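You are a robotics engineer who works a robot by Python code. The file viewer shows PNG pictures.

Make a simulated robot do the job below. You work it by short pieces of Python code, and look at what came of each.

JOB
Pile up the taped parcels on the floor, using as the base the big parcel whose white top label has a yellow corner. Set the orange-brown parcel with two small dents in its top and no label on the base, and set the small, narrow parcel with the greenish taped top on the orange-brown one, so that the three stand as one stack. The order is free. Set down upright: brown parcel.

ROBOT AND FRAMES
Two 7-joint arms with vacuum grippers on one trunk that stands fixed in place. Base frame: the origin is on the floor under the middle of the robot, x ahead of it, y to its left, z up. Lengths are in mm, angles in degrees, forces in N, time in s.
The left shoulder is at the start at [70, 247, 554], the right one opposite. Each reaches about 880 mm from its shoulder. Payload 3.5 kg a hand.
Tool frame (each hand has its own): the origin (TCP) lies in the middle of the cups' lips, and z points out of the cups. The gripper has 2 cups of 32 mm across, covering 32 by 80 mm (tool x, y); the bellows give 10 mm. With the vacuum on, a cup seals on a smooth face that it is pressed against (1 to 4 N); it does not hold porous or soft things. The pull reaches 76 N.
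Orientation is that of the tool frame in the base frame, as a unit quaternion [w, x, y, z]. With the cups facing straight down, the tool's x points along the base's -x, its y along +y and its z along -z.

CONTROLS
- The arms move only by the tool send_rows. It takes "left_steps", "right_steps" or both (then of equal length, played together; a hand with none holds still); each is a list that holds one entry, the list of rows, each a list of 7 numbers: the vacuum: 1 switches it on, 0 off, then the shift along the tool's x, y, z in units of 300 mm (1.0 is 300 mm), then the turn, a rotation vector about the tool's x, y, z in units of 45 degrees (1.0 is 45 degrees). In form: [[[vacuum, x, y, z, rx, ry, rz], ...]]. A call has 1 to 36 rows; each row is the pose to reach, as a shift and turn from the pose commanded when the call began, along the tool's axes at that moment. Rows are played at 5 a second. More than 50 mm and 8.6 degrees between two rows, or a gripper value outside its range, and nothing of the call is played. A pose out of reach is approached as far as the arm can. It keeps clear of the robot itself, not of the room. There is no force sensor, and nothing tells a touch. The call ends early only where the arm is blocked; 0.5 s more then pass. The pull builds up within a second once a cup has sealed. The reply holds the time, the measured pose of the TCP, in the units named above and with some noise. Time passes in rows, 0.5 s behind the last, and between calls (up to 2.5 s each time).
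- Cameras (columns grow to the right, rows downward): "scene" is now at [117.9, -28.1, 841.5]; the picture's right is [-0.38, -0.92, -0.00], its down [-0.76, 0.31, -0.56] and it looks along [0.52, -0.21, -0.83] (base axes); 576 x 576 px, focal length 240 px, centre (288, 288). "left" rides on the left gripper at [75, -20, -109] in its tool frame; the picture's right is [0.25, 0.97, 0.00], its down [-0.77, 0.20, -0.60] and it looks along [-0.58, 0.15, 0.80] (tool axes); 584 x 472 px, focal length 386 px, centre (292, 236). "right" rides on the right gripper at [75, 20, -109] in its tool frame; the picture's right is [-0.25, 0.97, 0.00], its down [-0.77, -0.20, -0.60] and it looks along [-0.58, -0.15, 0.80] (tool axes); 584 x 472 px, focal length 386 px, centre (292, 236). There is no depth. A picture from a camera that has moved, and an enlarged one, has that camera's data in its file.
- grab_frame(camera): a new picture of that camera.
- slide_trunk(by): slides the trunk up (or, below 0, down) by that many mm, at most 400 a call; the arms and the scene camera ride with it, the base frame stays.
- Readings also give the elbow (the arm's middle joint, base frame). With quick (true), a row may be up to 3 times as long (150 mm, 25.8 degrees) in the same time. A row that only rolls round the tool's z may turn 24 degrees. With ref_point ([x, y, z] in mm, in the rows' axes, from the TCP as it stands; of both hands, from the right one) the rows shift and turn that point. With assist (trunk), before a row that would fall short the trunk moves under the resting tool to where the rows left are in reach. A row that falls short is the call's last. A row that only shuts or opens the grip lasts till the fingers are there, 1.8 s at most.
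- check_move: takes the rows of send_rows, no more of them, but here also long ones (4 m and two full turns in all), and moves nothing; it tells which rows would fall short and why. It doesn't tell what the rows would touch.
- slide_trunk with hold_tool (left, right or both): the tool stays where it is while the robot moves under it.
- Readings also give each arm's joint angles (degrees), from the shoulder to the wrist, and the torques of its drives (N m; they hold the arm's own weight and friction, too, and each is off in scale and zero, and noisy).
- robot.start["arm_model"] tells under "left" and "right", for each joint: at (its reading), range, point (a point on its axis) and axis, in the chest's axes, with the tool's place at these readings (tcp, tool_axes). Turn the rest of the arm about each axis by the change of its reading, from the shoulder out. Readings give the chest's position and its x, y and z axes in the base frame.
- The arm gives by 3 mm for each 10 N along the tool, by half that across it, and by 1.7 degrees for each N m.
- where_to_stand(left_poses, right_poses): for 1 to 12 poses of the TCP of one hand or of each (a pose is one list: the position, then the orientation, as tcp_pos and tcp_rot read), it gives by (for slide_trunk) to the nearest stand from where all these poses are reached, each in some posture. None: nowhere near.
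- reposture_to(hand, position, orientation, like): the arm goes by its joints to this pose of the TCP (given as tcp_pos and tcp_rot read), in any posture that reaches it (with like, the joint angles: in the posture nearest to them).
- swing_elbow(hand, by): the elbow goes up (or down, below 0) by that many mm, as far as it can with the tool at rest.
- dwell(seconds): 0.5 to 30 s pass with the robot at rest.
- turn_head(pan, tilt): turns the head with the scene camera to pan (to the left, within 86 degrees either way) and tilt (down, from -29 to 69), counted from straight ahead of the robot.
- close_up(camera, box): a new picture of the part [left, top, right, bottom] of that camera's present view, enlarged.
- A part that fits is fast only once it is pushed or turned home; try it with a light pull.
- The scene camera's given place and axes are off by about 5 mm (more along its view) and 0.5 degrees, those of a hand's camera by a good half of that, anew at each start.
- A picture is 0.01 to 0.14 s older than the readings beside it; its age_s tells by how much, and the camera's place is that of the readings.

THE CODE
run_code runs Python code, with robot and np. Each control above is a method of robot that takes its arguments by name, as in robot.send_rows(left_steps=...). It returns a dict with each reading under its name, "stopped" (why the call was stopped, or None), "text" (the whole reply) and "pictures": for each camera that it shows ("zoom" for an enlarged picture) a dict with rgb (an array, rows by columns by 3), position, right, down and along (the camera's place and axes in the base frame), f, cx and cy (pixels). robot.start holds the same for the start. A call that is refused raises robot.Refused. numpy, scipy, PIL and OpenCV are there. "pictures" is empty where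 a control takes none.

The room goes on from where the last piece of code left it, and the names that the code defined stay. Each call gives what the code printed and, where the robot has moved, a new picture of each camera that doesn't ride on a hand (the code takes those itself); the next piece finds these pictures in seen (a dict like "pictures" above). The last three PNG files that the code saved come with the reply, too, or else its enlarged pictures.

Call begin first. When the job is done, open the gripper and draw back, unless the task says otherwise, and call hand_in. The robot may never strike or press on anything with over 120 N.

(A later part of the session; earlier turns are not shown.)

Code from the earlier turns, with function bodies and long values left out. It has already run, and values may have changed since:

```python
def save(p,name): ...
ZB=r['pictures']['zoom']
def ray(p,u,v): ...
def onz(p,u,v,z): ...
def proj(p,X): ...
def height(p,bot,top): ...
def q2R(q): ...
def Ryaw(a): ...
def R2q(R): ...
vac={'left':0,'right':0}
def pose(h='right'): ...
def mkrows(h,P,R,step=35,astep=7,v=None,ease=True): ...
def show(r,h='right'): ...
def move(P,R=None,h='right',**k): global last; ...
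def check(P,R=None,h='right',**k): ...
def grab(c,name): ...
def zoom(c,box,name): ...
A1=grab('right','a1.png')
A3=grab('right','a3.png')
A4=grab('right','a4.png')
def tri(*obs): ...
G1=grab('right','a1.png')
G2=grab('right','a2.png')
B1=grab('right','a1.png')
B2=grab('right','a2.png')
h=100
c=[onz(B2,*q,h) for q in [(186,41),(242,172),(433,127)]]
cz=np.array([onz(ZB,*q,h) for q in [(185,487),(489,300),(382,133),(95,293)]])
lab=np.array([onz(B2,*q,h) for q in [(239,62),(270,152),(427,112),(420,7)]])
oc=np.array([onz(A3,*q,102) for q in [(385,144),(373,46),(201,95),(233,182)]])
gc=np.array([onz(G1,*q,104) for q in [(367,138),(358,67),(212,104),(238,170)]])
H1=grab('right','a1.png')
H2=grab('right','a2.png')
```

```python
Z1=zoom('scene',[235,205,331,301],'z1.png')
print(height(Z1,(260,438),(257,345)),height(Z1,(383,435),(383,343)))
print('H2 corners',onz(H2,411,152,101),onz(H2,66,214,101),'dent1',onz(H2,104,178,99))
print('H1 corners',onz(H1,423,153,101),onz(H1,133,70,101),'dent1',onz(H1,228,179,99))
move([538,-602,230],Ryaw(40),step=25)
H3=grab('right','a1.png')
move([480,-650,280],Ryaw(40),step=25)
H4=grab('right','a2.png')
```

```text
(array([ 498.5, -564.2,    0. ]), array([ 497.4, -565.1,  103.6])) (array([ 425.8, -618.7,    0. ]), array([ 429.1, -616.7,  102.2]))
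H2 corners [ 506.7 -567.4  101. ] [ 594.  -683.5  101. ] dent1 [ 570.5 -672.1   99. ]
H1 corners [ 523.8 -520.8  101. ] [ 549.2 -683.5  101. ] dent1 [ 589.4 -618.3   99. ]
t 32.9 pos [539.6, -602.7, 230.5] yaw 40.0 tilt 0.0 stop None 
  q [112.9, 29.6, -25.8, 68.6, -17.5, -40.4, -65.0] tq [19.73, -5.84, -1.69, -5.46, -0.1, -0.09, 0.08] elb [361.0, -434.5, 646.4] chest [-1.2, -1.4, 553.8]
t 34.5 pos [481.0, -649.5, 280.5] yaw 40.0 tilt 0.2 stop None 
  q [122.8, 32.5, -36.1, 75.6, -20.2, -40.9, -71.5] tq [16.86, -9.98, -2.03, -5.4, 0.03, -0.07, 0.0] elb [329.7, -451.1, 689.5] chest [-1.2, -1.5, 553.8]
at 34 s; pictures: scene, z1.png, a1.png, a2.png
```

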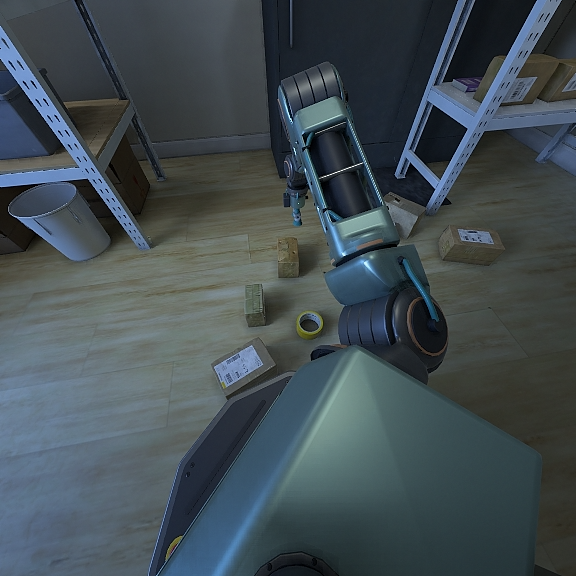

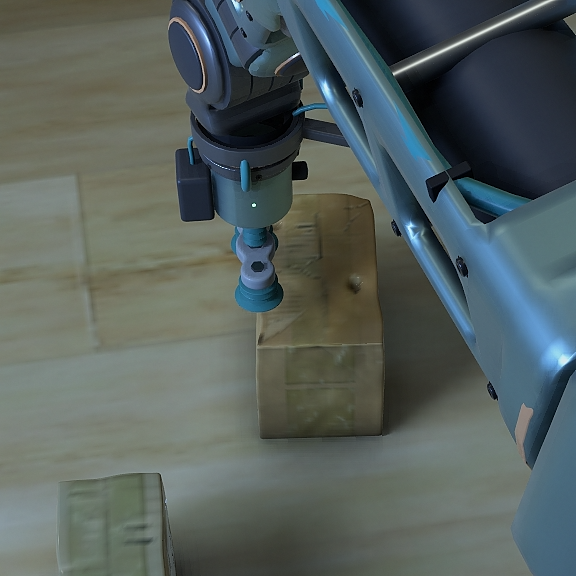

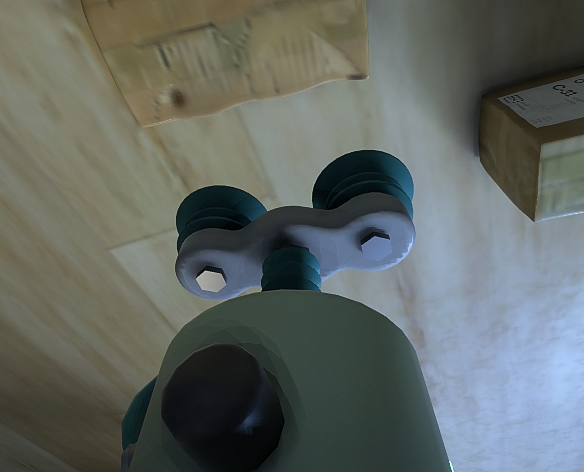

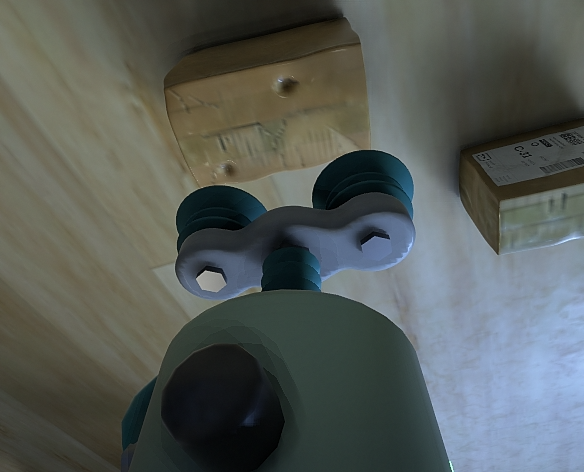

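```python
print(tri((H2,66,214),(H3,143,127)),tri((H2,411,152),(H3,368,78)))
print('dent1',tri((H2,104,178),(H3,172,98),(H4,226,170)))
oc=np.array([onz(H3,368,78,101),onz(H4,359,42,101),onz(H4,165,90,101),onz(H3,143,127,101)]); print(oc,oc.mean(0))
for a,b in ((oc[3],oc[0]),(oc[2],oc[1])): print(np.degrees(np.arctan2(*(b-a)[[1,0]])))
print('dent2',onz(H4,286,87,99))
OC=oc.mean(0)
```

```text
(array([ 593.6, -682.4,  101.8]), [array([1.8, 1.2]), array([-1.1, -0.9])]) (array([ 506.7, -567.9,  101.8]), [array([-0.7,  0.4]), array([ 0.4, -0.3])])
dent1 (array([ 564. , -668.8,  109.1]), [array([1.7, 2.7]), array([ 0.3, -1.6]), array([-0.9, -0.1])])
[[ 507.1 -567.8  101. ]
 [ 438.5 -618.2  101. ]
 [ 525.9 -729.2  101. ]
 [ 594.3 -681.9  101. ]] [ 516.4 -649.3  101. ]
127.42986863359407
128.19514708916716
dent2 [ 487.  -650.4   99. ]
at 34 s; pictures: none, as the robot has not moved
```

```python
GP=np.array([518.3,-647.8])
check([*GP,94],Ryaw(37.8))
move([*GP,190],Ryaw(37.8),step=25)
move([*GP,126],Ryaw(37.8),step=20)
H5=grab('right','a1.png')
print([proj(H5,x) for x in oc],proj(H5,[487,-650.4,99]))
Z2=zoom('scene',[235,205,331,301],'z1.png')
```

```text
every row is in reach
t 36.3 pos [516.8, -647.6, 189.8] yaw 37.7 tilt 0.2 stop None 
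  q [105.6, 35.9, -23.8, 60.7, -18.8, -40.7, -65.4] tq [18.77, -4.5, -1.31, -5.02, -0.12, -0.08, 0.01] elb [348.3, -468.1, 603.0] chest [-1.2, -1.5, 553.8]
t 37.9 pos [518.7, -648.0, 124.8] yaw 37.8 tilt 0.2 stop None 
  q [93.5, 37.6, -16.8, 51.2, -19.2, -40.0, -63.5] tq [18.99, -1.18, -1.16, -4.93, -0.07, -0.09, 0.02] elb [348.2, -472.5, 541.9] chest [-1.2, -1.5, 553.8]
[array([474.5, 229.2]), array([488. ,   8.1]), array([ 78.2, 126.4]), array([168.5, 288.3])] [322. 111.]
at 38 s; pictures: scene, a1.png, z1.png
```

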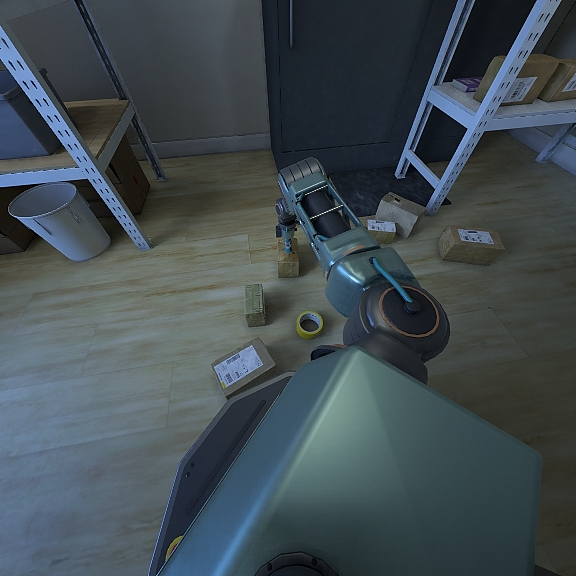

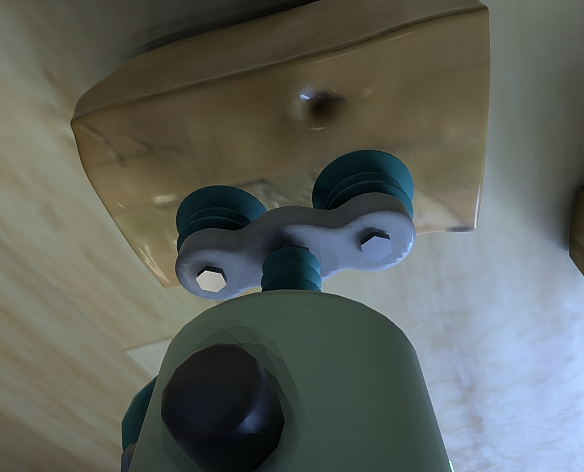

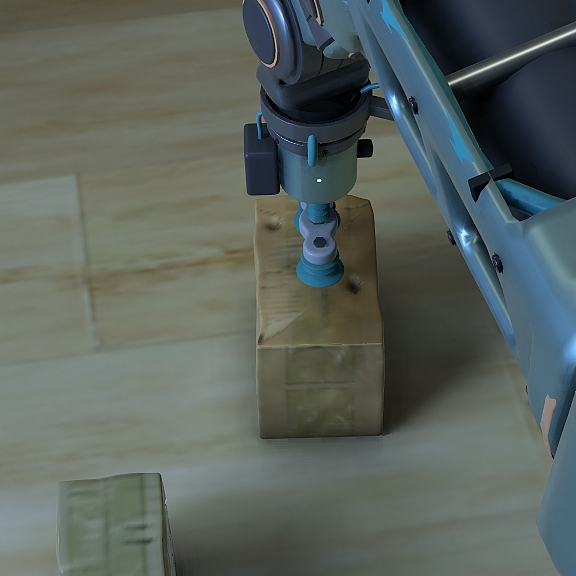

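```python
move([*GP,104],Ryaw(37.8),step=8)
T1=grab('right','a1.png')
move([*GP,97],Ryaw(37.8),step=4)
T2=grab('right','a2.png')
Z2=zoom('scene',[260,225,320,285],'z1.png')
```

```text
t 39.2 pos [518.5, -647.9, 105.2] yaw 37.7 tilt 0.4 stop None 
  q [89.2, 38.3, -14.0, 47.6, -19.6, -39.9, -63.0] tq [19.52, 0.06, -1.49, -4.7, -0.02, 0.1, 0.03] elb [345.9, -475.7, 521.3] chest [-1.2, -1.5, 553.8]
t 40.3 pos [518.4, -648.8, 99.2] yaw 37.7 tilt 0.1 stop None 
  q [87.3, 38.2, -13.0, 45.6, -19.4, -40.5, -62.6] tq [18.78, 0.06, -1.28, -4.34, 0.03, 0.29, 0.0] elb [342.2, -472.3, 508.5] chest [-1.3, -1.3, 553.8]
at 40 s; pictures: scene, a1.png, a2.png, z1.png
```

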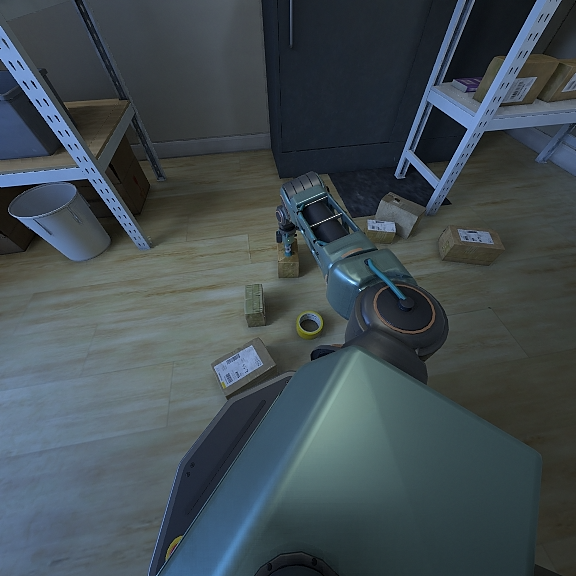

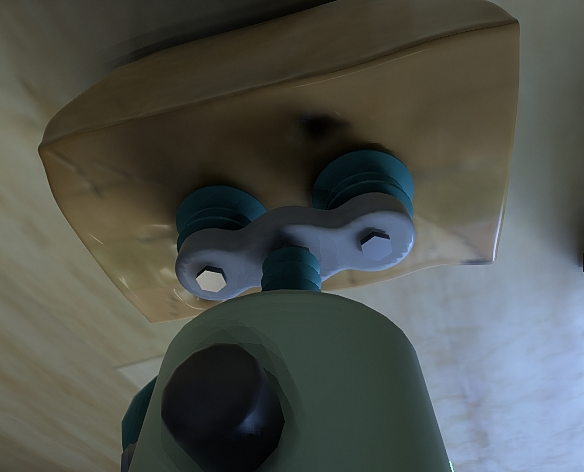

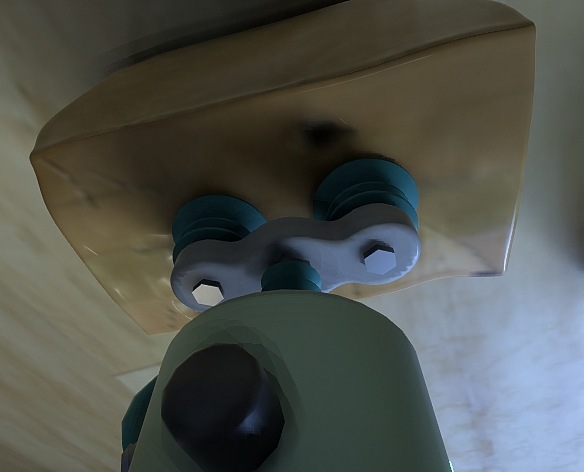

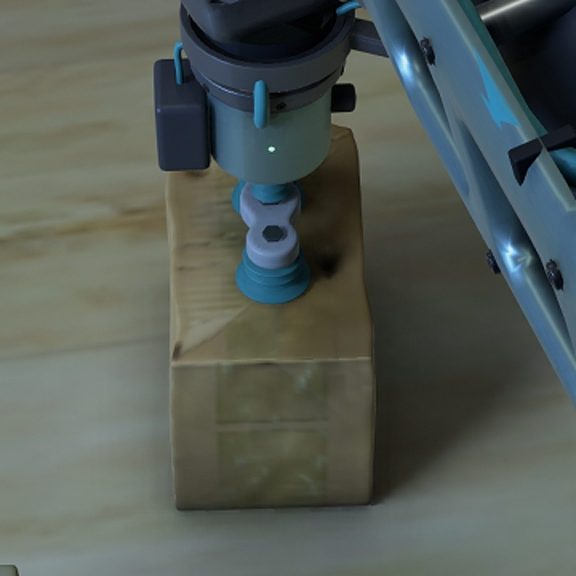

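```python
vac['right']=1
last=robot.send_rows(right_steps=[[[1,0,0,0,0,0,0]]*6]); show(last)
T3=grab('right','a1.png')
move([*GP,134],Ryaw(37.8),step=7)
T4=grab('right','a2.png')
Z2=zoom('scene',[255,215,325,285],'z1.png')
```

```text
t 41.9 pos [518.2, -648.4, 99.3] yaw 37.7 tilt 0.1 stop None 
  q [87.4, 38.2, -13.1, 45.9, -19.3, -40.3, -62.6] tq [-16.2, -1.37, 1.46, 13.81, 0.07, 0.06, 0.05] elb [342.2, -472.3, 508.5] chest [-1.4, -1.1, 553.8]
t 43.8 pos [517.4, -645.7, 131.0] yaw 38.3 tilt 0.3 stop None 
  q [94.5, 37.4, -17.6, 52.1, -19.7, -40.3, -63.7] tq [-14.77, 0.14, 1.49, 13.86, 0.05, 0.09, 0.06] elb [350.5, -470.9, 545.4] chest [-1.2, -1.3, 553.8]
at 44 s; pictures: scene, a1.png, a2.png, z1.png
```

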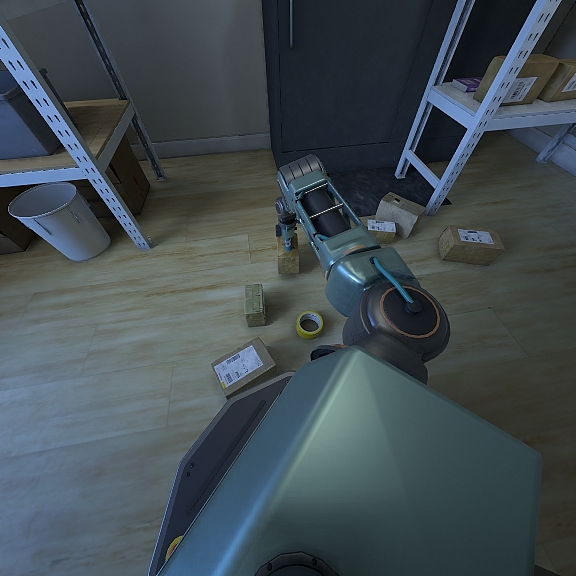

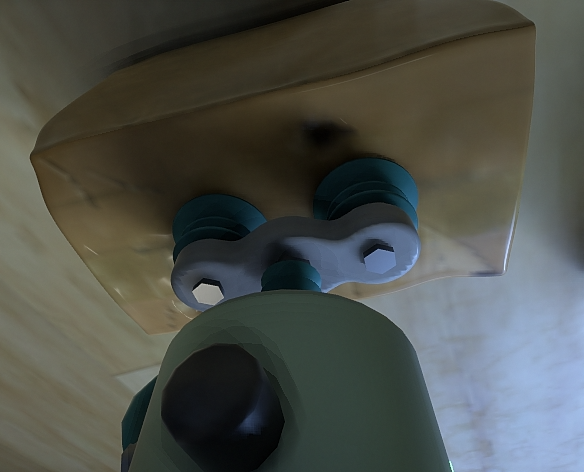

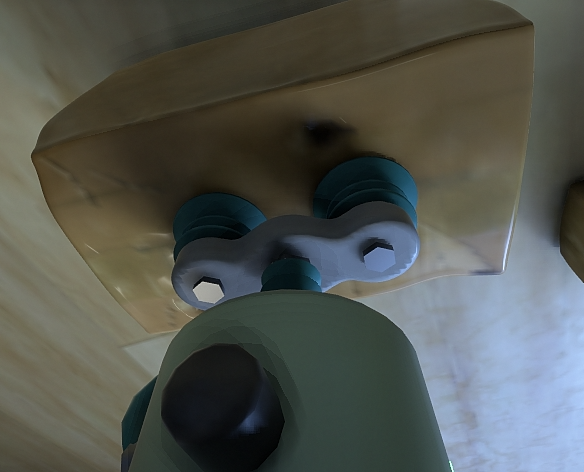

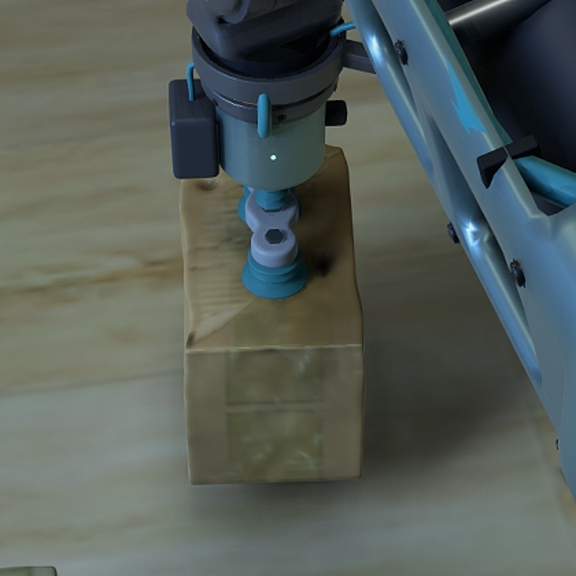

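```python
move([*GP,260],Ryaw(37.8),step=20)
move([440,-400,262],Ryaw(8),step=22,astep=4)
Z3=zoom('scene',[195,315,291,411],'z1.png')
T5=grab('right','a1.png')
check([349,-169,250],Ryaw(-23))
```

```text
t 46.3 pos [519.7, -649.1, 261.2] yaw 37.6 tilt 0.2 stop None 
  q [116.2, 34.3, -28.4, 65.6, -17.1, -45.2, -67.3] tq [-15.86, 5.72, 2.22, 14.41, -0.01, -0.02, 0.04] elb [337.1, -455.5, 656.3] chest [0.5, 0.5, 554.7]
t 50.5 pos [440.3, -400.0, 260.6] yaw 8.1 tilt 0.0 stop None 
  q [133.4, 15.2, -16.7, 117.4, -2.1, -14.0, -29.9] tq [-10.92, 2.58, 0.53, 7.05, 0.02, 0.02, 0.05] elb [342.2, -346.0, 767.5] chest [-0.4, 0.5, 553.7]
every row is in reach
at 50 s; pictures: scene, z1.png, a1.png
```

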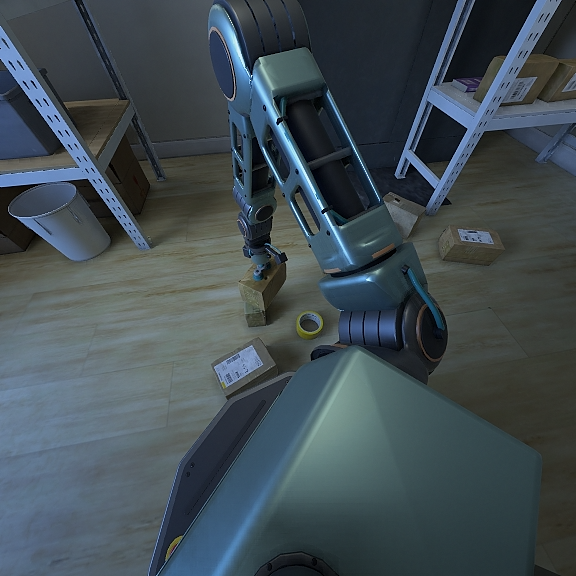

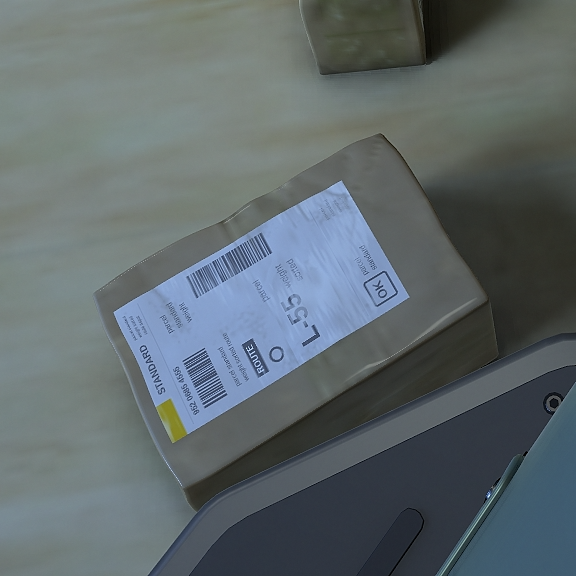

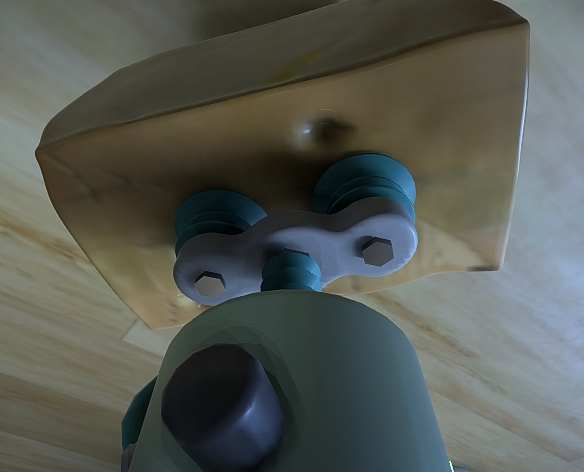

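```python
PP=np.array([349.,-169.])
move([*PP,255],Ryaw(-23),step=22,astep=4)
move([*PP,228],Ryaw(-23),step=10)
Z3=zoom('scene',[195,315,291,411],'z1.png')
T6=grab('right','a1.png')
```

```text
t 54.5 pos [348.2, -167.7, 255.7] yaw -22.8 tilt 0.1 stop None 
  q [134.4, -7.7, 13.9, 137.6, 4.7, 3.6, 38.4] tq [-6.41, -1.71, -0.98, 0.47, -0.19, 0.04, 0.01] elb [344.9, -194.1, 776.5] chest [-0.4, 0.5, 553.7]
t 55.9 pos [350.7, -169.4, 227.0] yaw -23.4 tilt 0.2 stop None 
  q [128.8, -8.3, 12.8, 135.4, 4.9, 6.9, 38.4] tq [-4.85, -1.71, -0.95, -0.13, -0.1, 0.04, 0.0] elb [361.8, -188.5, 749.1] chest [-0.4, 0.4, 553.7]
at 56 s; pictures: scene, z1.png, a1.png
```

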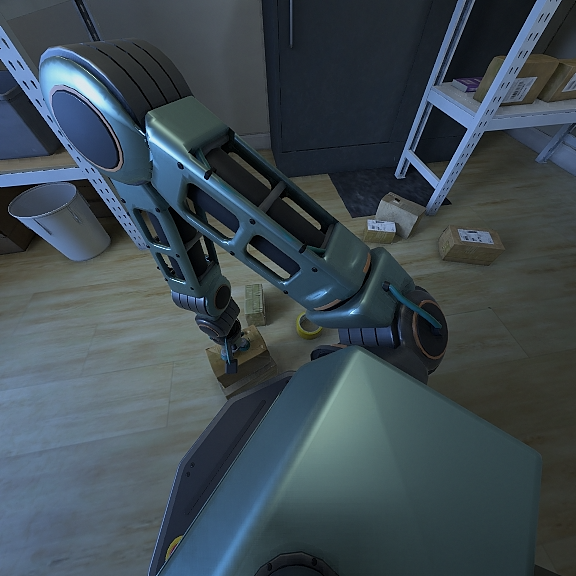

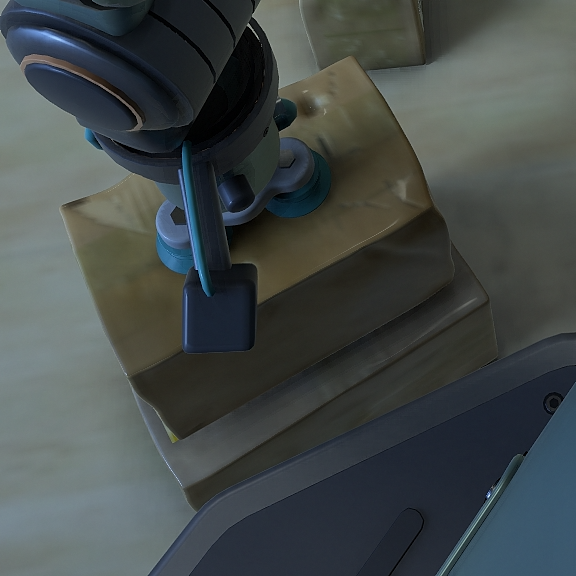

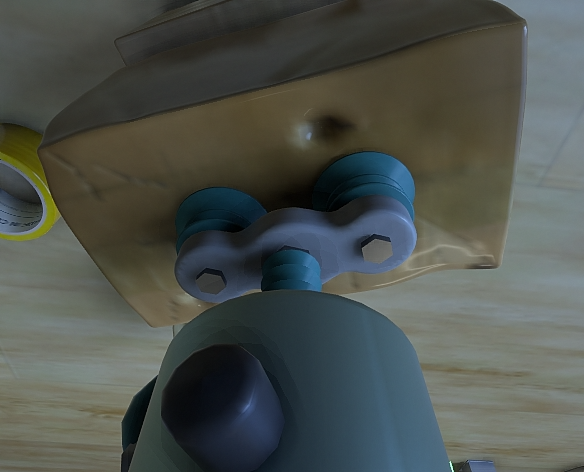

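```python
top=np.array([onz(Z3,*q,227) for q in [(129,378),(433,205),(352,56),(60,206)]]); print(top,top.mean(0))
bs=np.array([onz(Z3,*q,98) for q in [(185,487),(489,300),(382,133),(95,293)]]); print(bs,bs.mean(0))
print('bottom edge',onz(Z3,180,439,124),onz(Z3,454,281,124))
for a,b in ((top[1],top[0]),(top[2],top[3]),(bs[1],bs[0]),(bs[2],bs[3])): print(np.degrees(np.arctan2(*(b-a)[[1,0]])))
print('base corner in wrist',tri((T6,115,40),(B2,186,41)))
```

```text
[[ 329.3  -88.7  227. ]
 [ 272.  -219.6  227. ]
 [ 348.3 -255.2  227. ]
 [ 407.  -124.1  227. ]] [ 339.2 -171.9  227. ]
[[ 320.7  -73.6   98. ]
 [ 254.7 -229.4   98. ]
 [ 358.1 -269.2   98. ]
 [ 423.7 -115.    98. ]] [ 339.3 -171.8   98. ]
bottom edge [329.3 -87.2 124. ] [ 269.1 -221.   124. ]
66.36904118849374
65.84603314532536
67.04250416339433
66.94724573574521
base corner in wrist (array([ 262.5, -225.9,   97.6]), [array([-0.5, -2.5]), array([0.2, 1.9])])
at 56 s; pictures: none, as the robot has not moved
```

```python
PP=np.array([350.,-169.2])
move([*PP,208],Ryaw(-22.6),step=6)
T7=grab('right','a1.png')
move([*PP,199],Ryaw(-22.6),step=3)
T8=grab('right','a2.png')
Z3=zoom('scene',[195,315,291,411],'z1.png')
```

```text
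t 57.2 pos [349.3, -169.3, 207.4] yaw -22.4 tilt 0.1 stop None 
  q [125.1, -8.8, 12.1, 134.0, 5.0, 9.2, 37.3] tq [-4.35, -1.2, -0.94, -0.69, -0.16, 0.01, 0.05] elb [375.9, -186.9, 730.5] chest [-0.4, 0.5, 553.7]
t 58.4 pos [347.7, -170.7, 206.0] yaw -22.3 tilt 0.2 stop None 
  q [124.6, -8.9, 12.1, 133.6, 5.1, 9.2, 37.4] tq [-11.2, -2.16, -1.36, -2.47, -0.2, 0.45, -0.02] elb [378.9, -187.6, 728.4] chest [-0.3, 0.7, 553.6]
at 58 s; pictures: scene, a1.png, a2.png, z1.png
```

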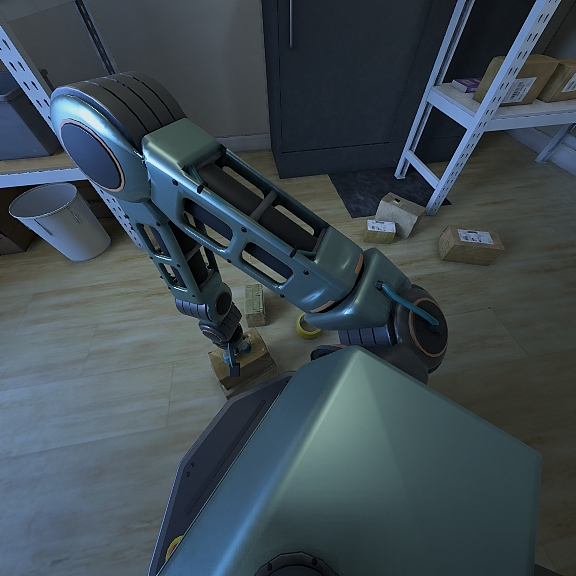

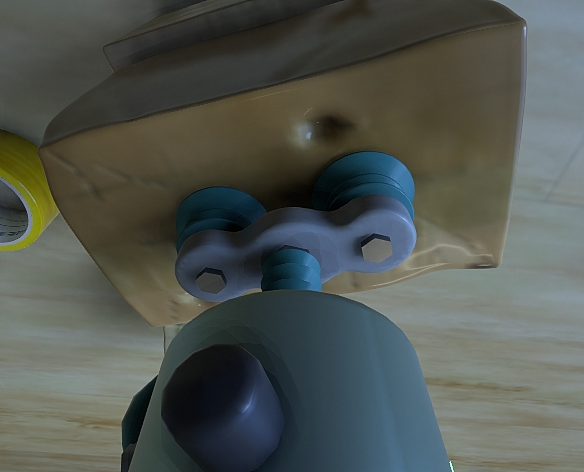

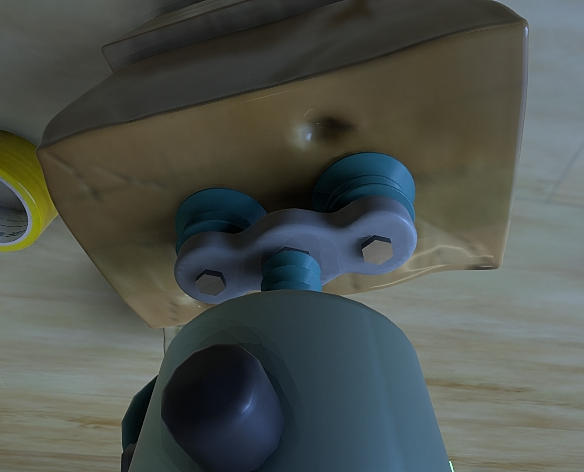

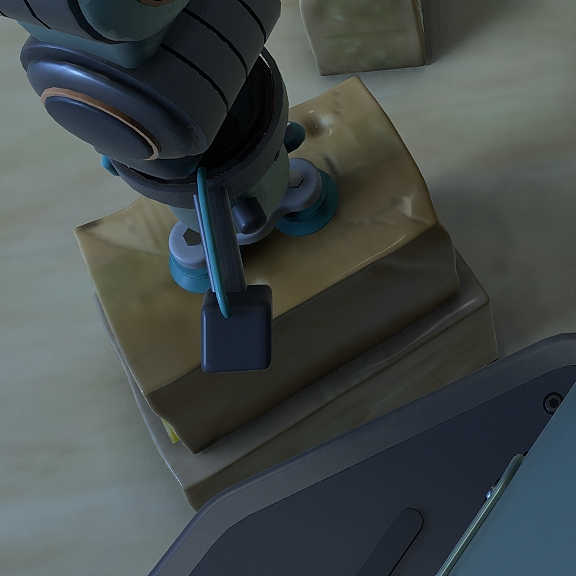

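```python
rows=[[1,0,0,-3/300,0,0,0],[1,0,0,-5/300,0,0,0],[1,0,0,-5/300,0,0,0]]+[[0,0,0,-5/300,0,0,0]]*7
last=robot.send_rows(right_steps=[rows]); show(last); vac['right']=0
p,R=pose()
move([p[0],p[1],232],None,step=6)
U1=grab('right','a1.png')
move([345,-175,305],Ryaw(-22.6),step=20)
U2=grab('right','a2.png')
```

```text
t 60.7 pos [349.1, -168.7, 205.1] yaw -22.7 tilt 0.1 stop None 
  q [124.6, -9.0, 12.1, 133.6, 5.1, 9.2, 37.8] tq [15.62, 1.43, 0.33, 1.32, -0.03, -0.04, 0.05] elb [380.3, -186.6, 728.9] chest [-0.1, 0.8, 552.5]
t 62.4 pos [350.3, -170.1, 231.6] yaw -22.7 tilt 0.2 stop None 
  q [129.6, -8.3, 13.0, 135.6, 5.0, 6.3, 37.8] tq [15.06, 2.02, 0.07, 0.82, -0.04, 0.01, 0.0] elb [361.4, -187.6, 754.2] chest [-0.1, 0.8, 552.5]
t 64.0 pos [344.5, -174.7, 304.5] yaw -22.7 tilt 0.1 stop None 
  q [144.5, -5.2, 14.8, 141.1, 4.5, -3.4, 37.5] tq [13.36, 1.96, 0.29, -0.82, -0.05, -0.01, 0.03] elb [301.5, -205.1, 826.5] chest [-0.0, 0.8, 552.5]
at 64 s; pictures: scene, a1.png, a2.png
```

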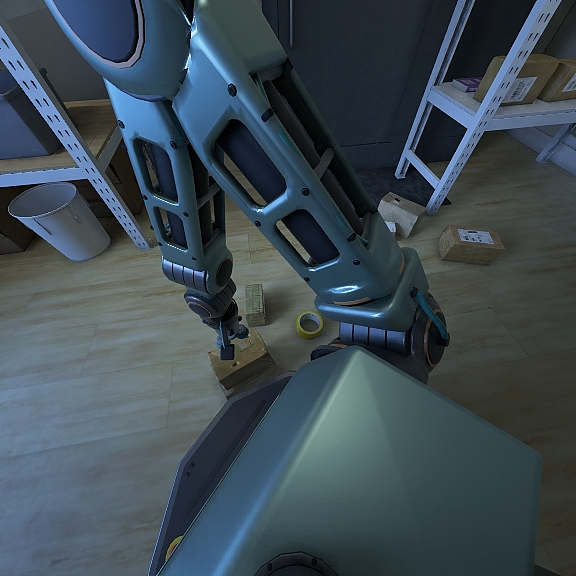

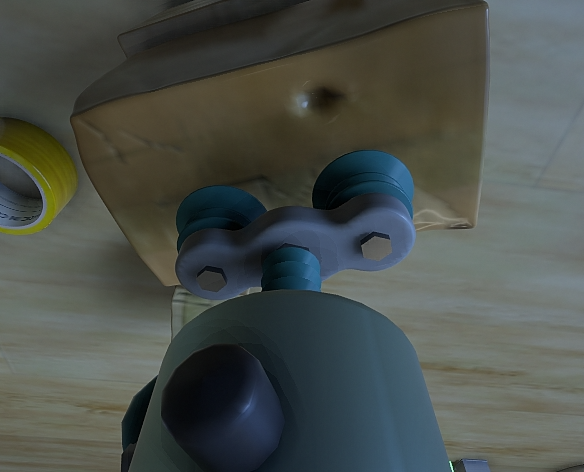

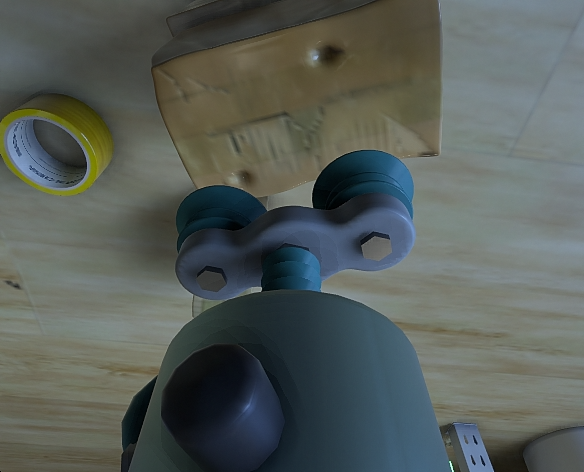

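```python
last=robot.slide_trunk(by=110); show(last)
check([478,-377.5,300],Ryaw(41))
move([465,-388,300],Ryaw(41),step=28,astep=6)
V1=grab('right','a1.png')
gc2=np.array([proj(V1,x) for x in gc]); print(gc2)
check([478,-377.5,98],Ryaw(41))
move([478,-377.5,190],Ryaw(41),step=22)
V2=grab('right','a2.png')
print(np.array([proj(V2,x) for x in gc]))
```

```text
t 65.9 pos [344.3, -174.2, 414.7] yaw -22.7 tilt 0.2 stop None 
  q [144.3, -5.1, 15.0, 141.0, 4.8, -3.3, 37.6] tq [14.05, 2.33, 0.7, -0.31, -0.1, -0.02, 0.06] elb [302.3, -207.2, 935.3] chest [0.2, -0.0, 663.8]
every row is in reach
t 69.7 pos [464.1, -387.6, 298.0] yaw 41.1 tilt 0.3 stop None 
  q [119.9, 13.7, -13.8, 108.4, -5.6, -10.9, -58.7] tq [18.76, -3.11, -0.91, -1.19, -0.04, 0.11, 0.01] elb [385.6, -338.7, 809.8] chest [0.3, -0.0, 663.8]
[[377.9 113.2]
 [369.1  29.5]
 [204.1  73.7]
 [233.9 150.5]]
every row is in reach
t 71.7 pos [479.0, -378.5, 189.6] yaw 41.0 tilt 0.1 stop None 
  q [102.2, 13.6, -8.7, 94.6, -5.6, -7.2, -55.4] tq [20.69, -2.36, -0.67, -1.19, 0.11, -0.03, 0.02] elb [418.1, -337.9, 703.0] chest [0.3, -0.0, 663.9]
[[414.7 151.4]
 [408.4  29. ]
 [157.1  95.3]
 [207.1 200.9]]
at 72 s; pictures: scene, a1.png, a2.png
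```

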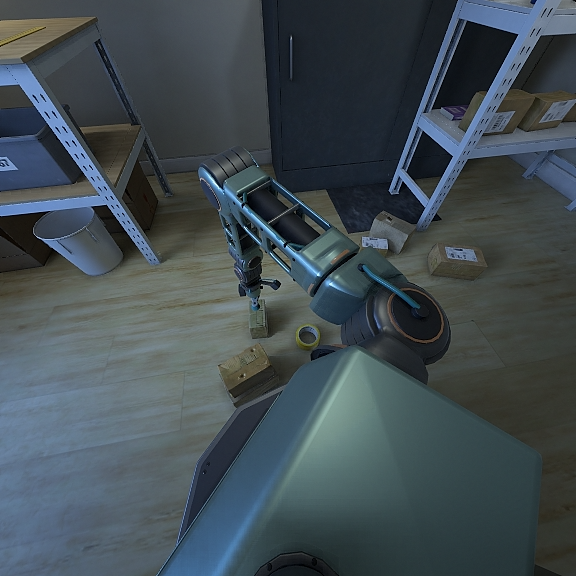

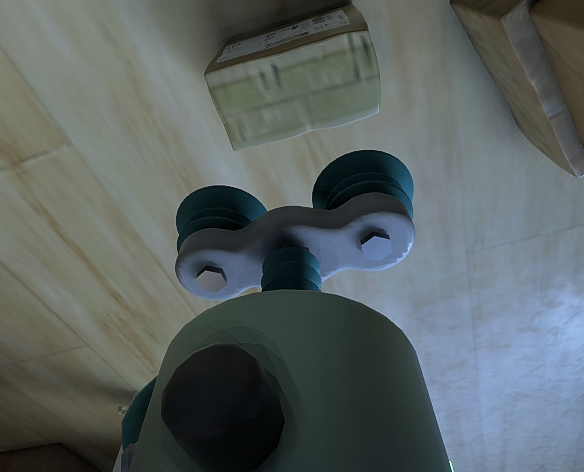

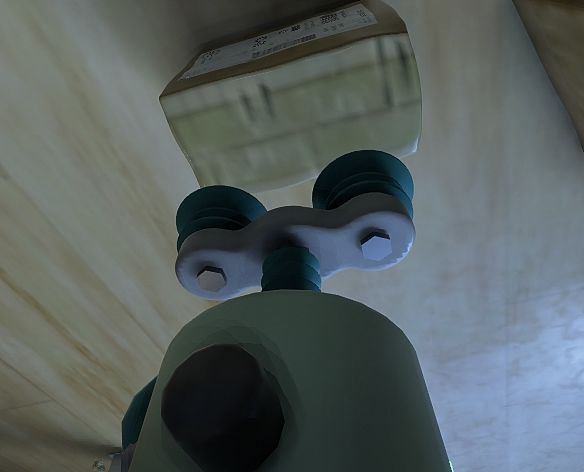

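```python
GG=np.array([478,-377.3])
move([*GG,128],Ryaw(41),step=16)
V3=grab('right','a1.png')
print(np.array([proj(V3,x) for x in gc]))
Z4=zoom('scene',[225,270,305,350],'z1.png')
```

```text
t 73.5 pos [479.5, -376.5, 129.4] yaw 41.0 tilt 0.1 stop None 
  q [92.1, 13.6, -6.6, 85.4, -6.0, -6.6, -54.1] tq [20.64, -0.45, -0.9, -0.75, -0.07, 0.07, -0.02] elb [418.8, -336.0, 644.0] chest [0.3, -0.1, 663.8]
[[450.9 217.6]
 [452.5  65.7]
 [108.7 150.4]
 [182.5 273.6]]
at 73 s; pictures: scene, a1.png, z1.png
```

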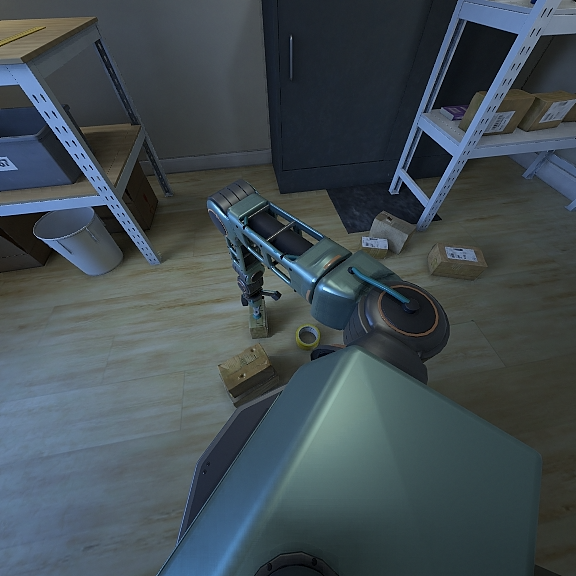

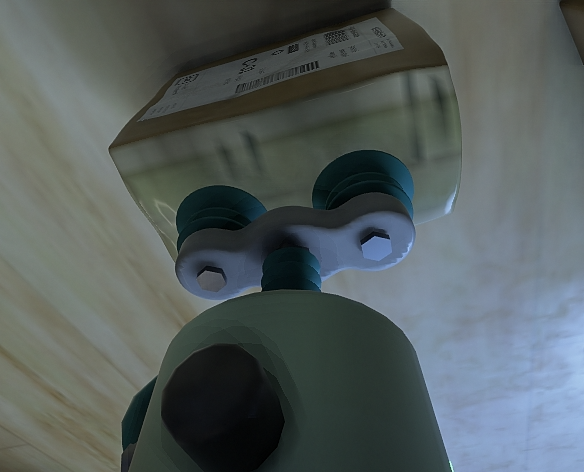

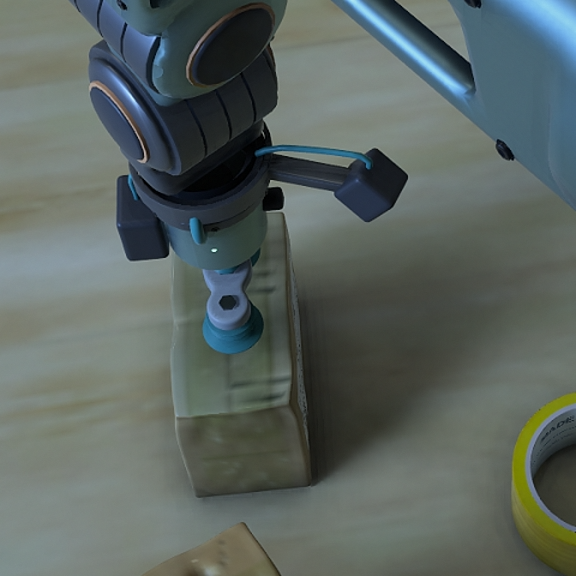

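```python
move([*GG,110],Ryaw(41),step=7)
V4=grab('right','a1.png')
move([*GG,102],Ryaw(41),step=3)
V5=grab('right','a2.png')
```

```text
t 74.7 pos [476.8, -378.0, 109.8] yaw 41.0 tilt 0.1 stop None 
  q [88.9, 13.8, -6.1, 82.4, -6.3, -6.6, -53.9] tq [20.2, -0.19, -0.6, -1.01, -0.08, 0.12, 0.0] elb [416.4, -336.0, 628.4] chest [0.3, -0.0, 663.8]
t 75.8 pos [478.1, -377.9, 102.8] yaw 41.0 tilt 0.1 stop None 
  q [87.7, 13.7, -5.8, 80.9, -6.3, -6.9, -53.7] tq [20.15, -0.12, -0.64, -0.76, -0.16, 0.0, 0.02] elb [415.8, -335.5, 621.6] chest [0.2, -0.0, 663.9]
at 76 s; pictures: scene, a1.png, a2.png
```

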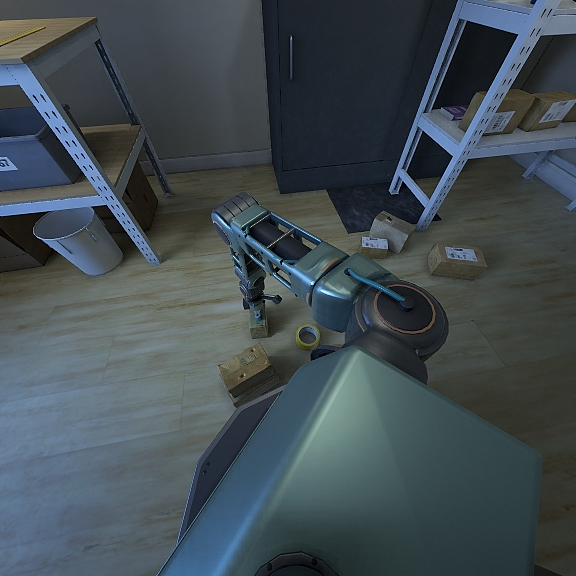

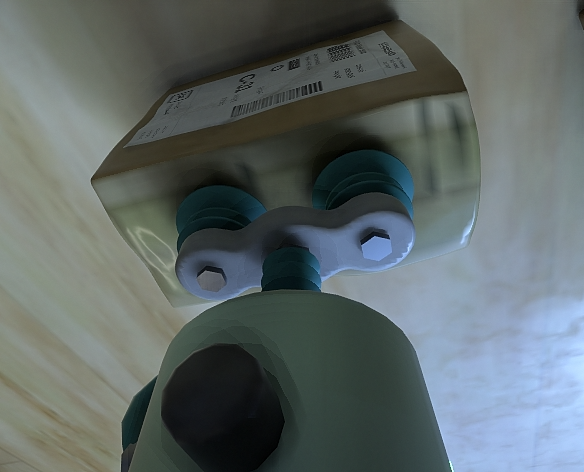

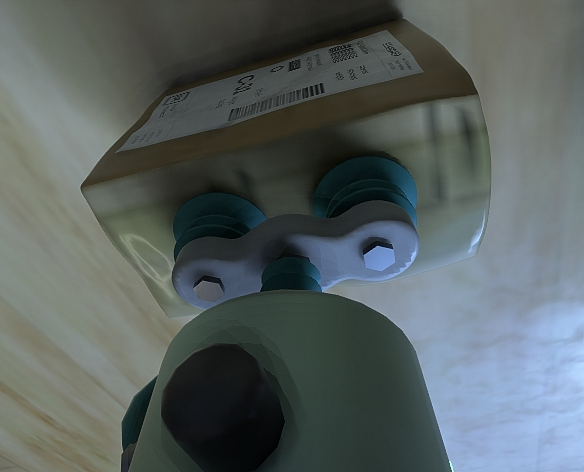

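```python
vac['right']=1
last=robot.send_rows(right_steps=[[[1,0,0,0,0,0,0]]*6]); show(last)
move([*GG,140],Ryaw(41),step=7)
V6=grab('right','a1.png')
Z4=zoom('scene',[205,280,325,400],'z1.png')
oc3=np.array([onz(U2,*q,204) for q in [(440,154),(151,68)]]); print(oc3,oc3.mean(0))
print(tri((U1,476,227),(U2,440,154)),tri((U1,71,118),(U2,151,68)))
```

```text
t 77.6 pos [478.1, -377.9, 102.4] yaw 41.0 tilt 0.1 stop None 
  q [87.6, 13.7, -5.8, 80.8, -6.3, -6.9, -53.7] tq [-11.78, -1.06, 1.4, 4.7, -0.1, 0.02, 0.03] elb [415.8, -335.5, 621.6] chest [0.1, 0.2, 663.9]
t 79.7 pos [476.8, -376.1, 139.4] yaw 41.0 tilt 0.1 stop None 
  q [93.8, 13.4, -7.2, 87.4, -6.2, -6.4, -54.2] tq [-10.63, -0.83, 1.15, 4.12, -0.06, -0.09, 0.09] elb [415.5, -329.1, 657.7] chest [0.3, 0.1, 663.9]
[[ 414.1 -119.1  204. ]
 [ 279.6 -216.9  204. ]] [ 346.8 -168.   204. ]
(array([ 411.8, -119.4,  207.6]), [array([ 0.4, -0.1]), array([-0.2,  0.1])]) (array([ 280.1, -218.1,  201.5]), [array([-1.2, -1.3]), array([0.7, 1. ])])
at 80 s; pictures: scene, a1.png, z1.png
```

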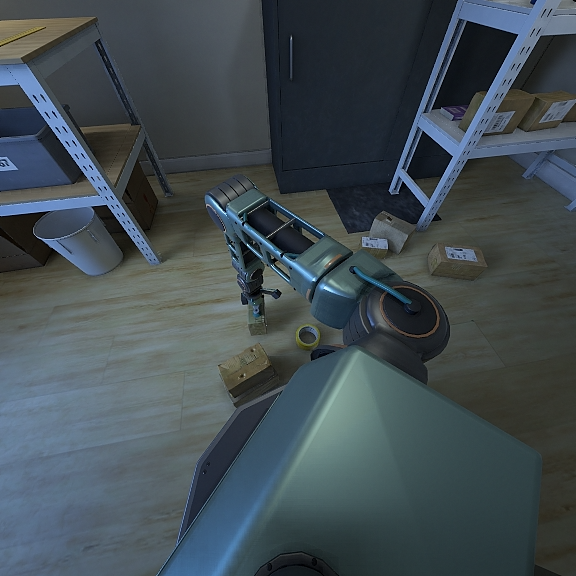

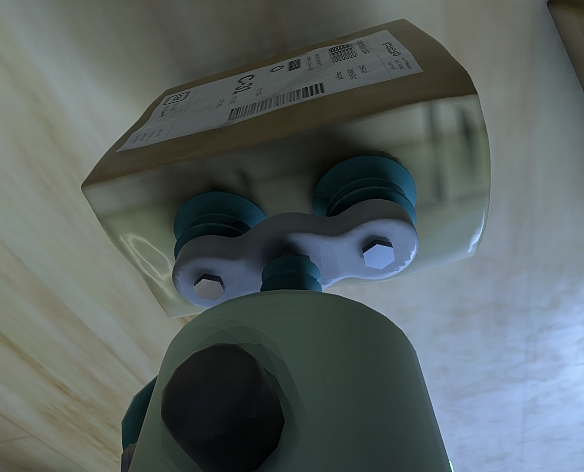

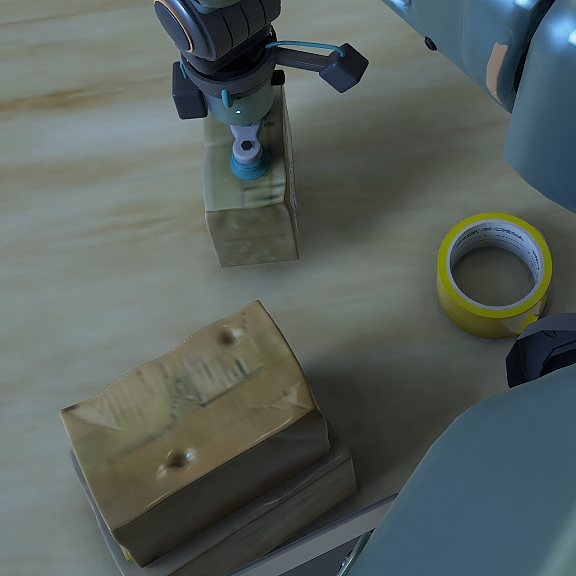

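```python
PG=np.array([346.8,-168.3])
move([*GG,365],Ryaw(41),step=22)
check([*PG,362],Ryaw(-22.6))
move([*PG,362],Ryaw(-22.6),step=16,astep=4)
move([*PG,335],Ryaw(-22.6),step=9)
W1=grab('right','a1.png')
Z5=zoom('scene',[195,325,291,421],'z1.png')
```

```text
t 83.4 pos [475.7, -376.8, 365.7] yaw 41.1 tilt 0.6 stop None 
  q [130.0, 11.3, -14.5, 111.8, -4.5, -17.0, -57.5] tq [-12.83, 1.77, 1.07, 7.23, -0.03, -0.02, 0.09] elb [356.5, -323.1, 865.0] chest [0.6, 0.0, 663.3]
every row is in reach
t 88.8 pos [347.9, -170.0, 361.0] yaw -22.3 tilt 0.2 stop None 
  q [133.6, -6.6, 14.5, 137.5, 6.0, 3.6, 37.5] tq [-6.08, -2.34, -1.45, 1.09, -0.11, 0.1, 0.02] elb [344.3, -196.8, 885.7] chest [0.5, 0.0, 663.3]
t 90.1 pos [345.8, -167.4, 334.7] yaw -22.8 tilt 0.5 stop None 
  q [128.4, -8.1, 14.1, 135.7, 6.5, 7.3, 38.8] tq [-4.54, -2.05, -1.19, 0.23, -0.02, -0.01, 0.01] elb [361.3, -189.5, 858.5] chest [0.6, 0.0, 663.3]
at 90 s; pictures: scene, a1.png, z1.png
```

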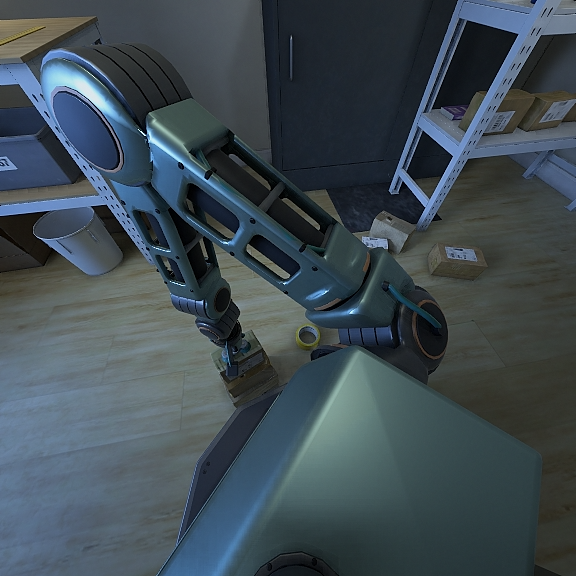

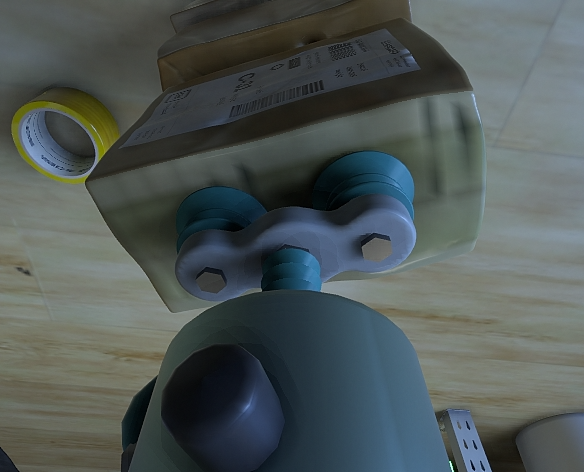

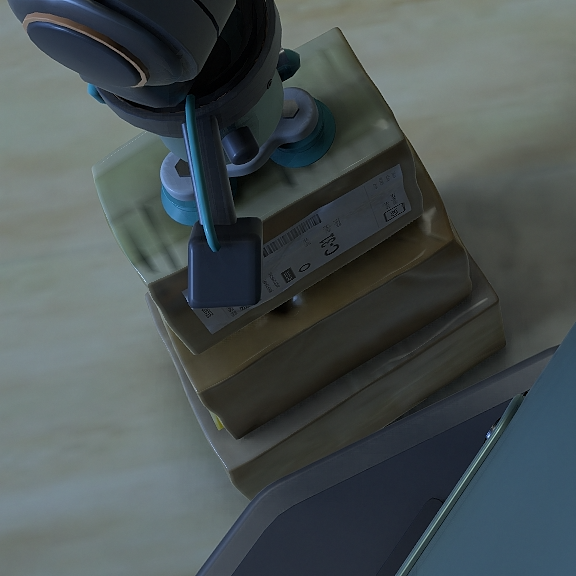

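```python
top=np.array([onz(Z5,*q,333) for q in [(147,285),(406,138),(337,27),(92,168)]]); print(top,top.mean(0))
ot=np.array([onz(Z4,*q,205) for q in [(112,530),(317,407),(258,300),(60,410)]]); print(ot,ot.mean(0))
print('orange now',onz(Z5,198,393,205),onz(Z5,456,238,205))
print('green bottom',onz(Z5,197,355,228),onz(Z5,424,215,228))
for a,b in ((top[1],top[0]),(top[2],top[3]),(ot[1],ot[0]),(ot[2],ot[3])): print(np.degrees(np.arctan2(*(b-a)[[1,0]])))
move([*PG,319],Ryaw(-22.8),step=5)
W2=grab('right','a1.png')
move([*PG,313],Ryaw(-22.8),step=2.5)
W3=grab('right','a2.png')
```

```text
[[ 333.9 -102.8  333. ]
 [ 284.8 -216.   333. ]
 [ 345.  -239.8  333. ]
 [ 389.7 -125.5  333. ]] [ 338.3 -171.   333. ]
[[ 326.5  -89.3  205. ]
 [ 269.6 -220.9  205. ]
 [ 347.1 -255.8  205. ]
 [ 404.6 -123.7  205. ]] [ 337.  -172.4  205. ]
orange now [326.8 -88.5 205. ] [ 269.7 -220.9  205. ]
green bottom [ 331.9 -100.   228. ] [ 284.6 -215.9  228. ]
66.54229321866528
68.6619642003127
66.61016178938385
66.48801603107974
t 91.4 pos [348.2, -168.9, 319.5] yaw -23.0 tilt 0.3 stop None 
  q [125.3, -7.6, 13.1, 134.2, 6.1, 9.0, 37.6] tq [-4.77, -2.8, -0.63, -0.37, -0.03, 0.1, 0.05] elb [379.2, -194.8, 843.1] chest [0.6, 0.0, 663.3]
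t 92.5 pos [347.0, -167.5, 314.7] yaw -22.4 tilt 0.2 stop None 
  q [124.4, -8.4, 13.2, 134.0, 6.4, 9.9, 37.8] tq [-5.55, -2.52, -0.99, -0.83, 0.14, 0.05, 0.09] elb [380.4, -189.7, 837.7] chest [0.5, 0.0, 663.4]
at 92 s; pictures: scene, a1.png, a2.png
```

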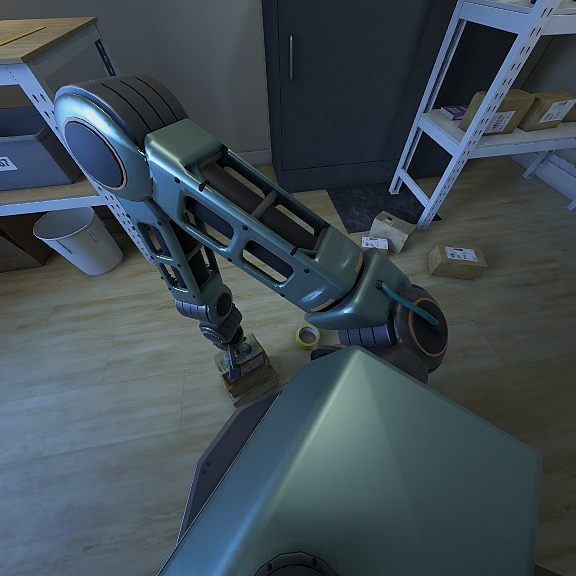

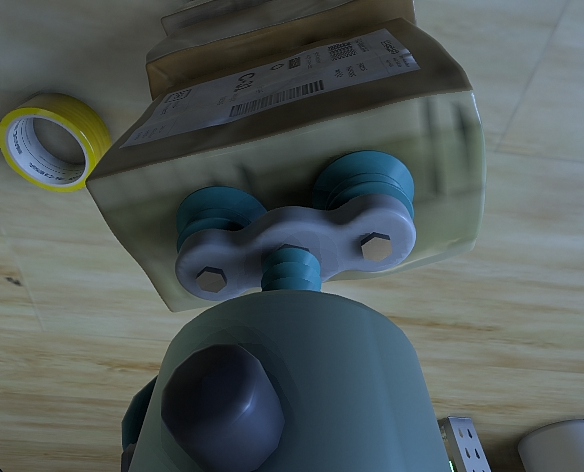

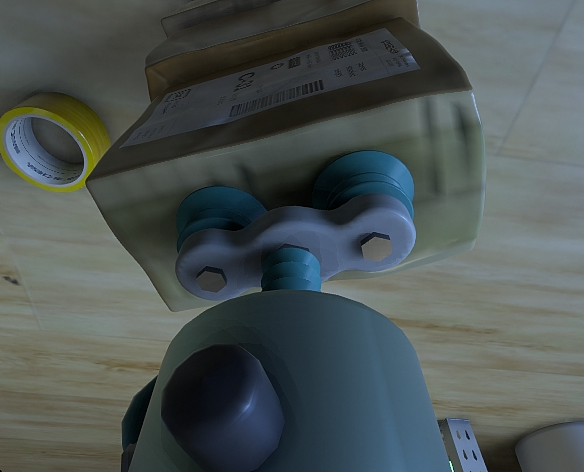

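```python
last=robot.send_rows(right_steps=[[[1,0,0,k/300,0,0,0] for k in (1,2,3,3)]]); show(last)
W4=grab('right','a1.png')
```

```text
t 93.5 pos [345.3, -167.5, 314.2] yaw -22.4 tilt 0.3 stop None 
  q [124.2, -8.4, 13.1, 134.1, 6.4, 10.2, 37.8] tq [-8.38, -2.46, -1.56, -0.18, 0.19, -0.16, 0.02] elb [378.3, -188.9, 834.8] chest [0.3, 0.2, 663.4]
at 93 s; pictures: scene, a1.png
```

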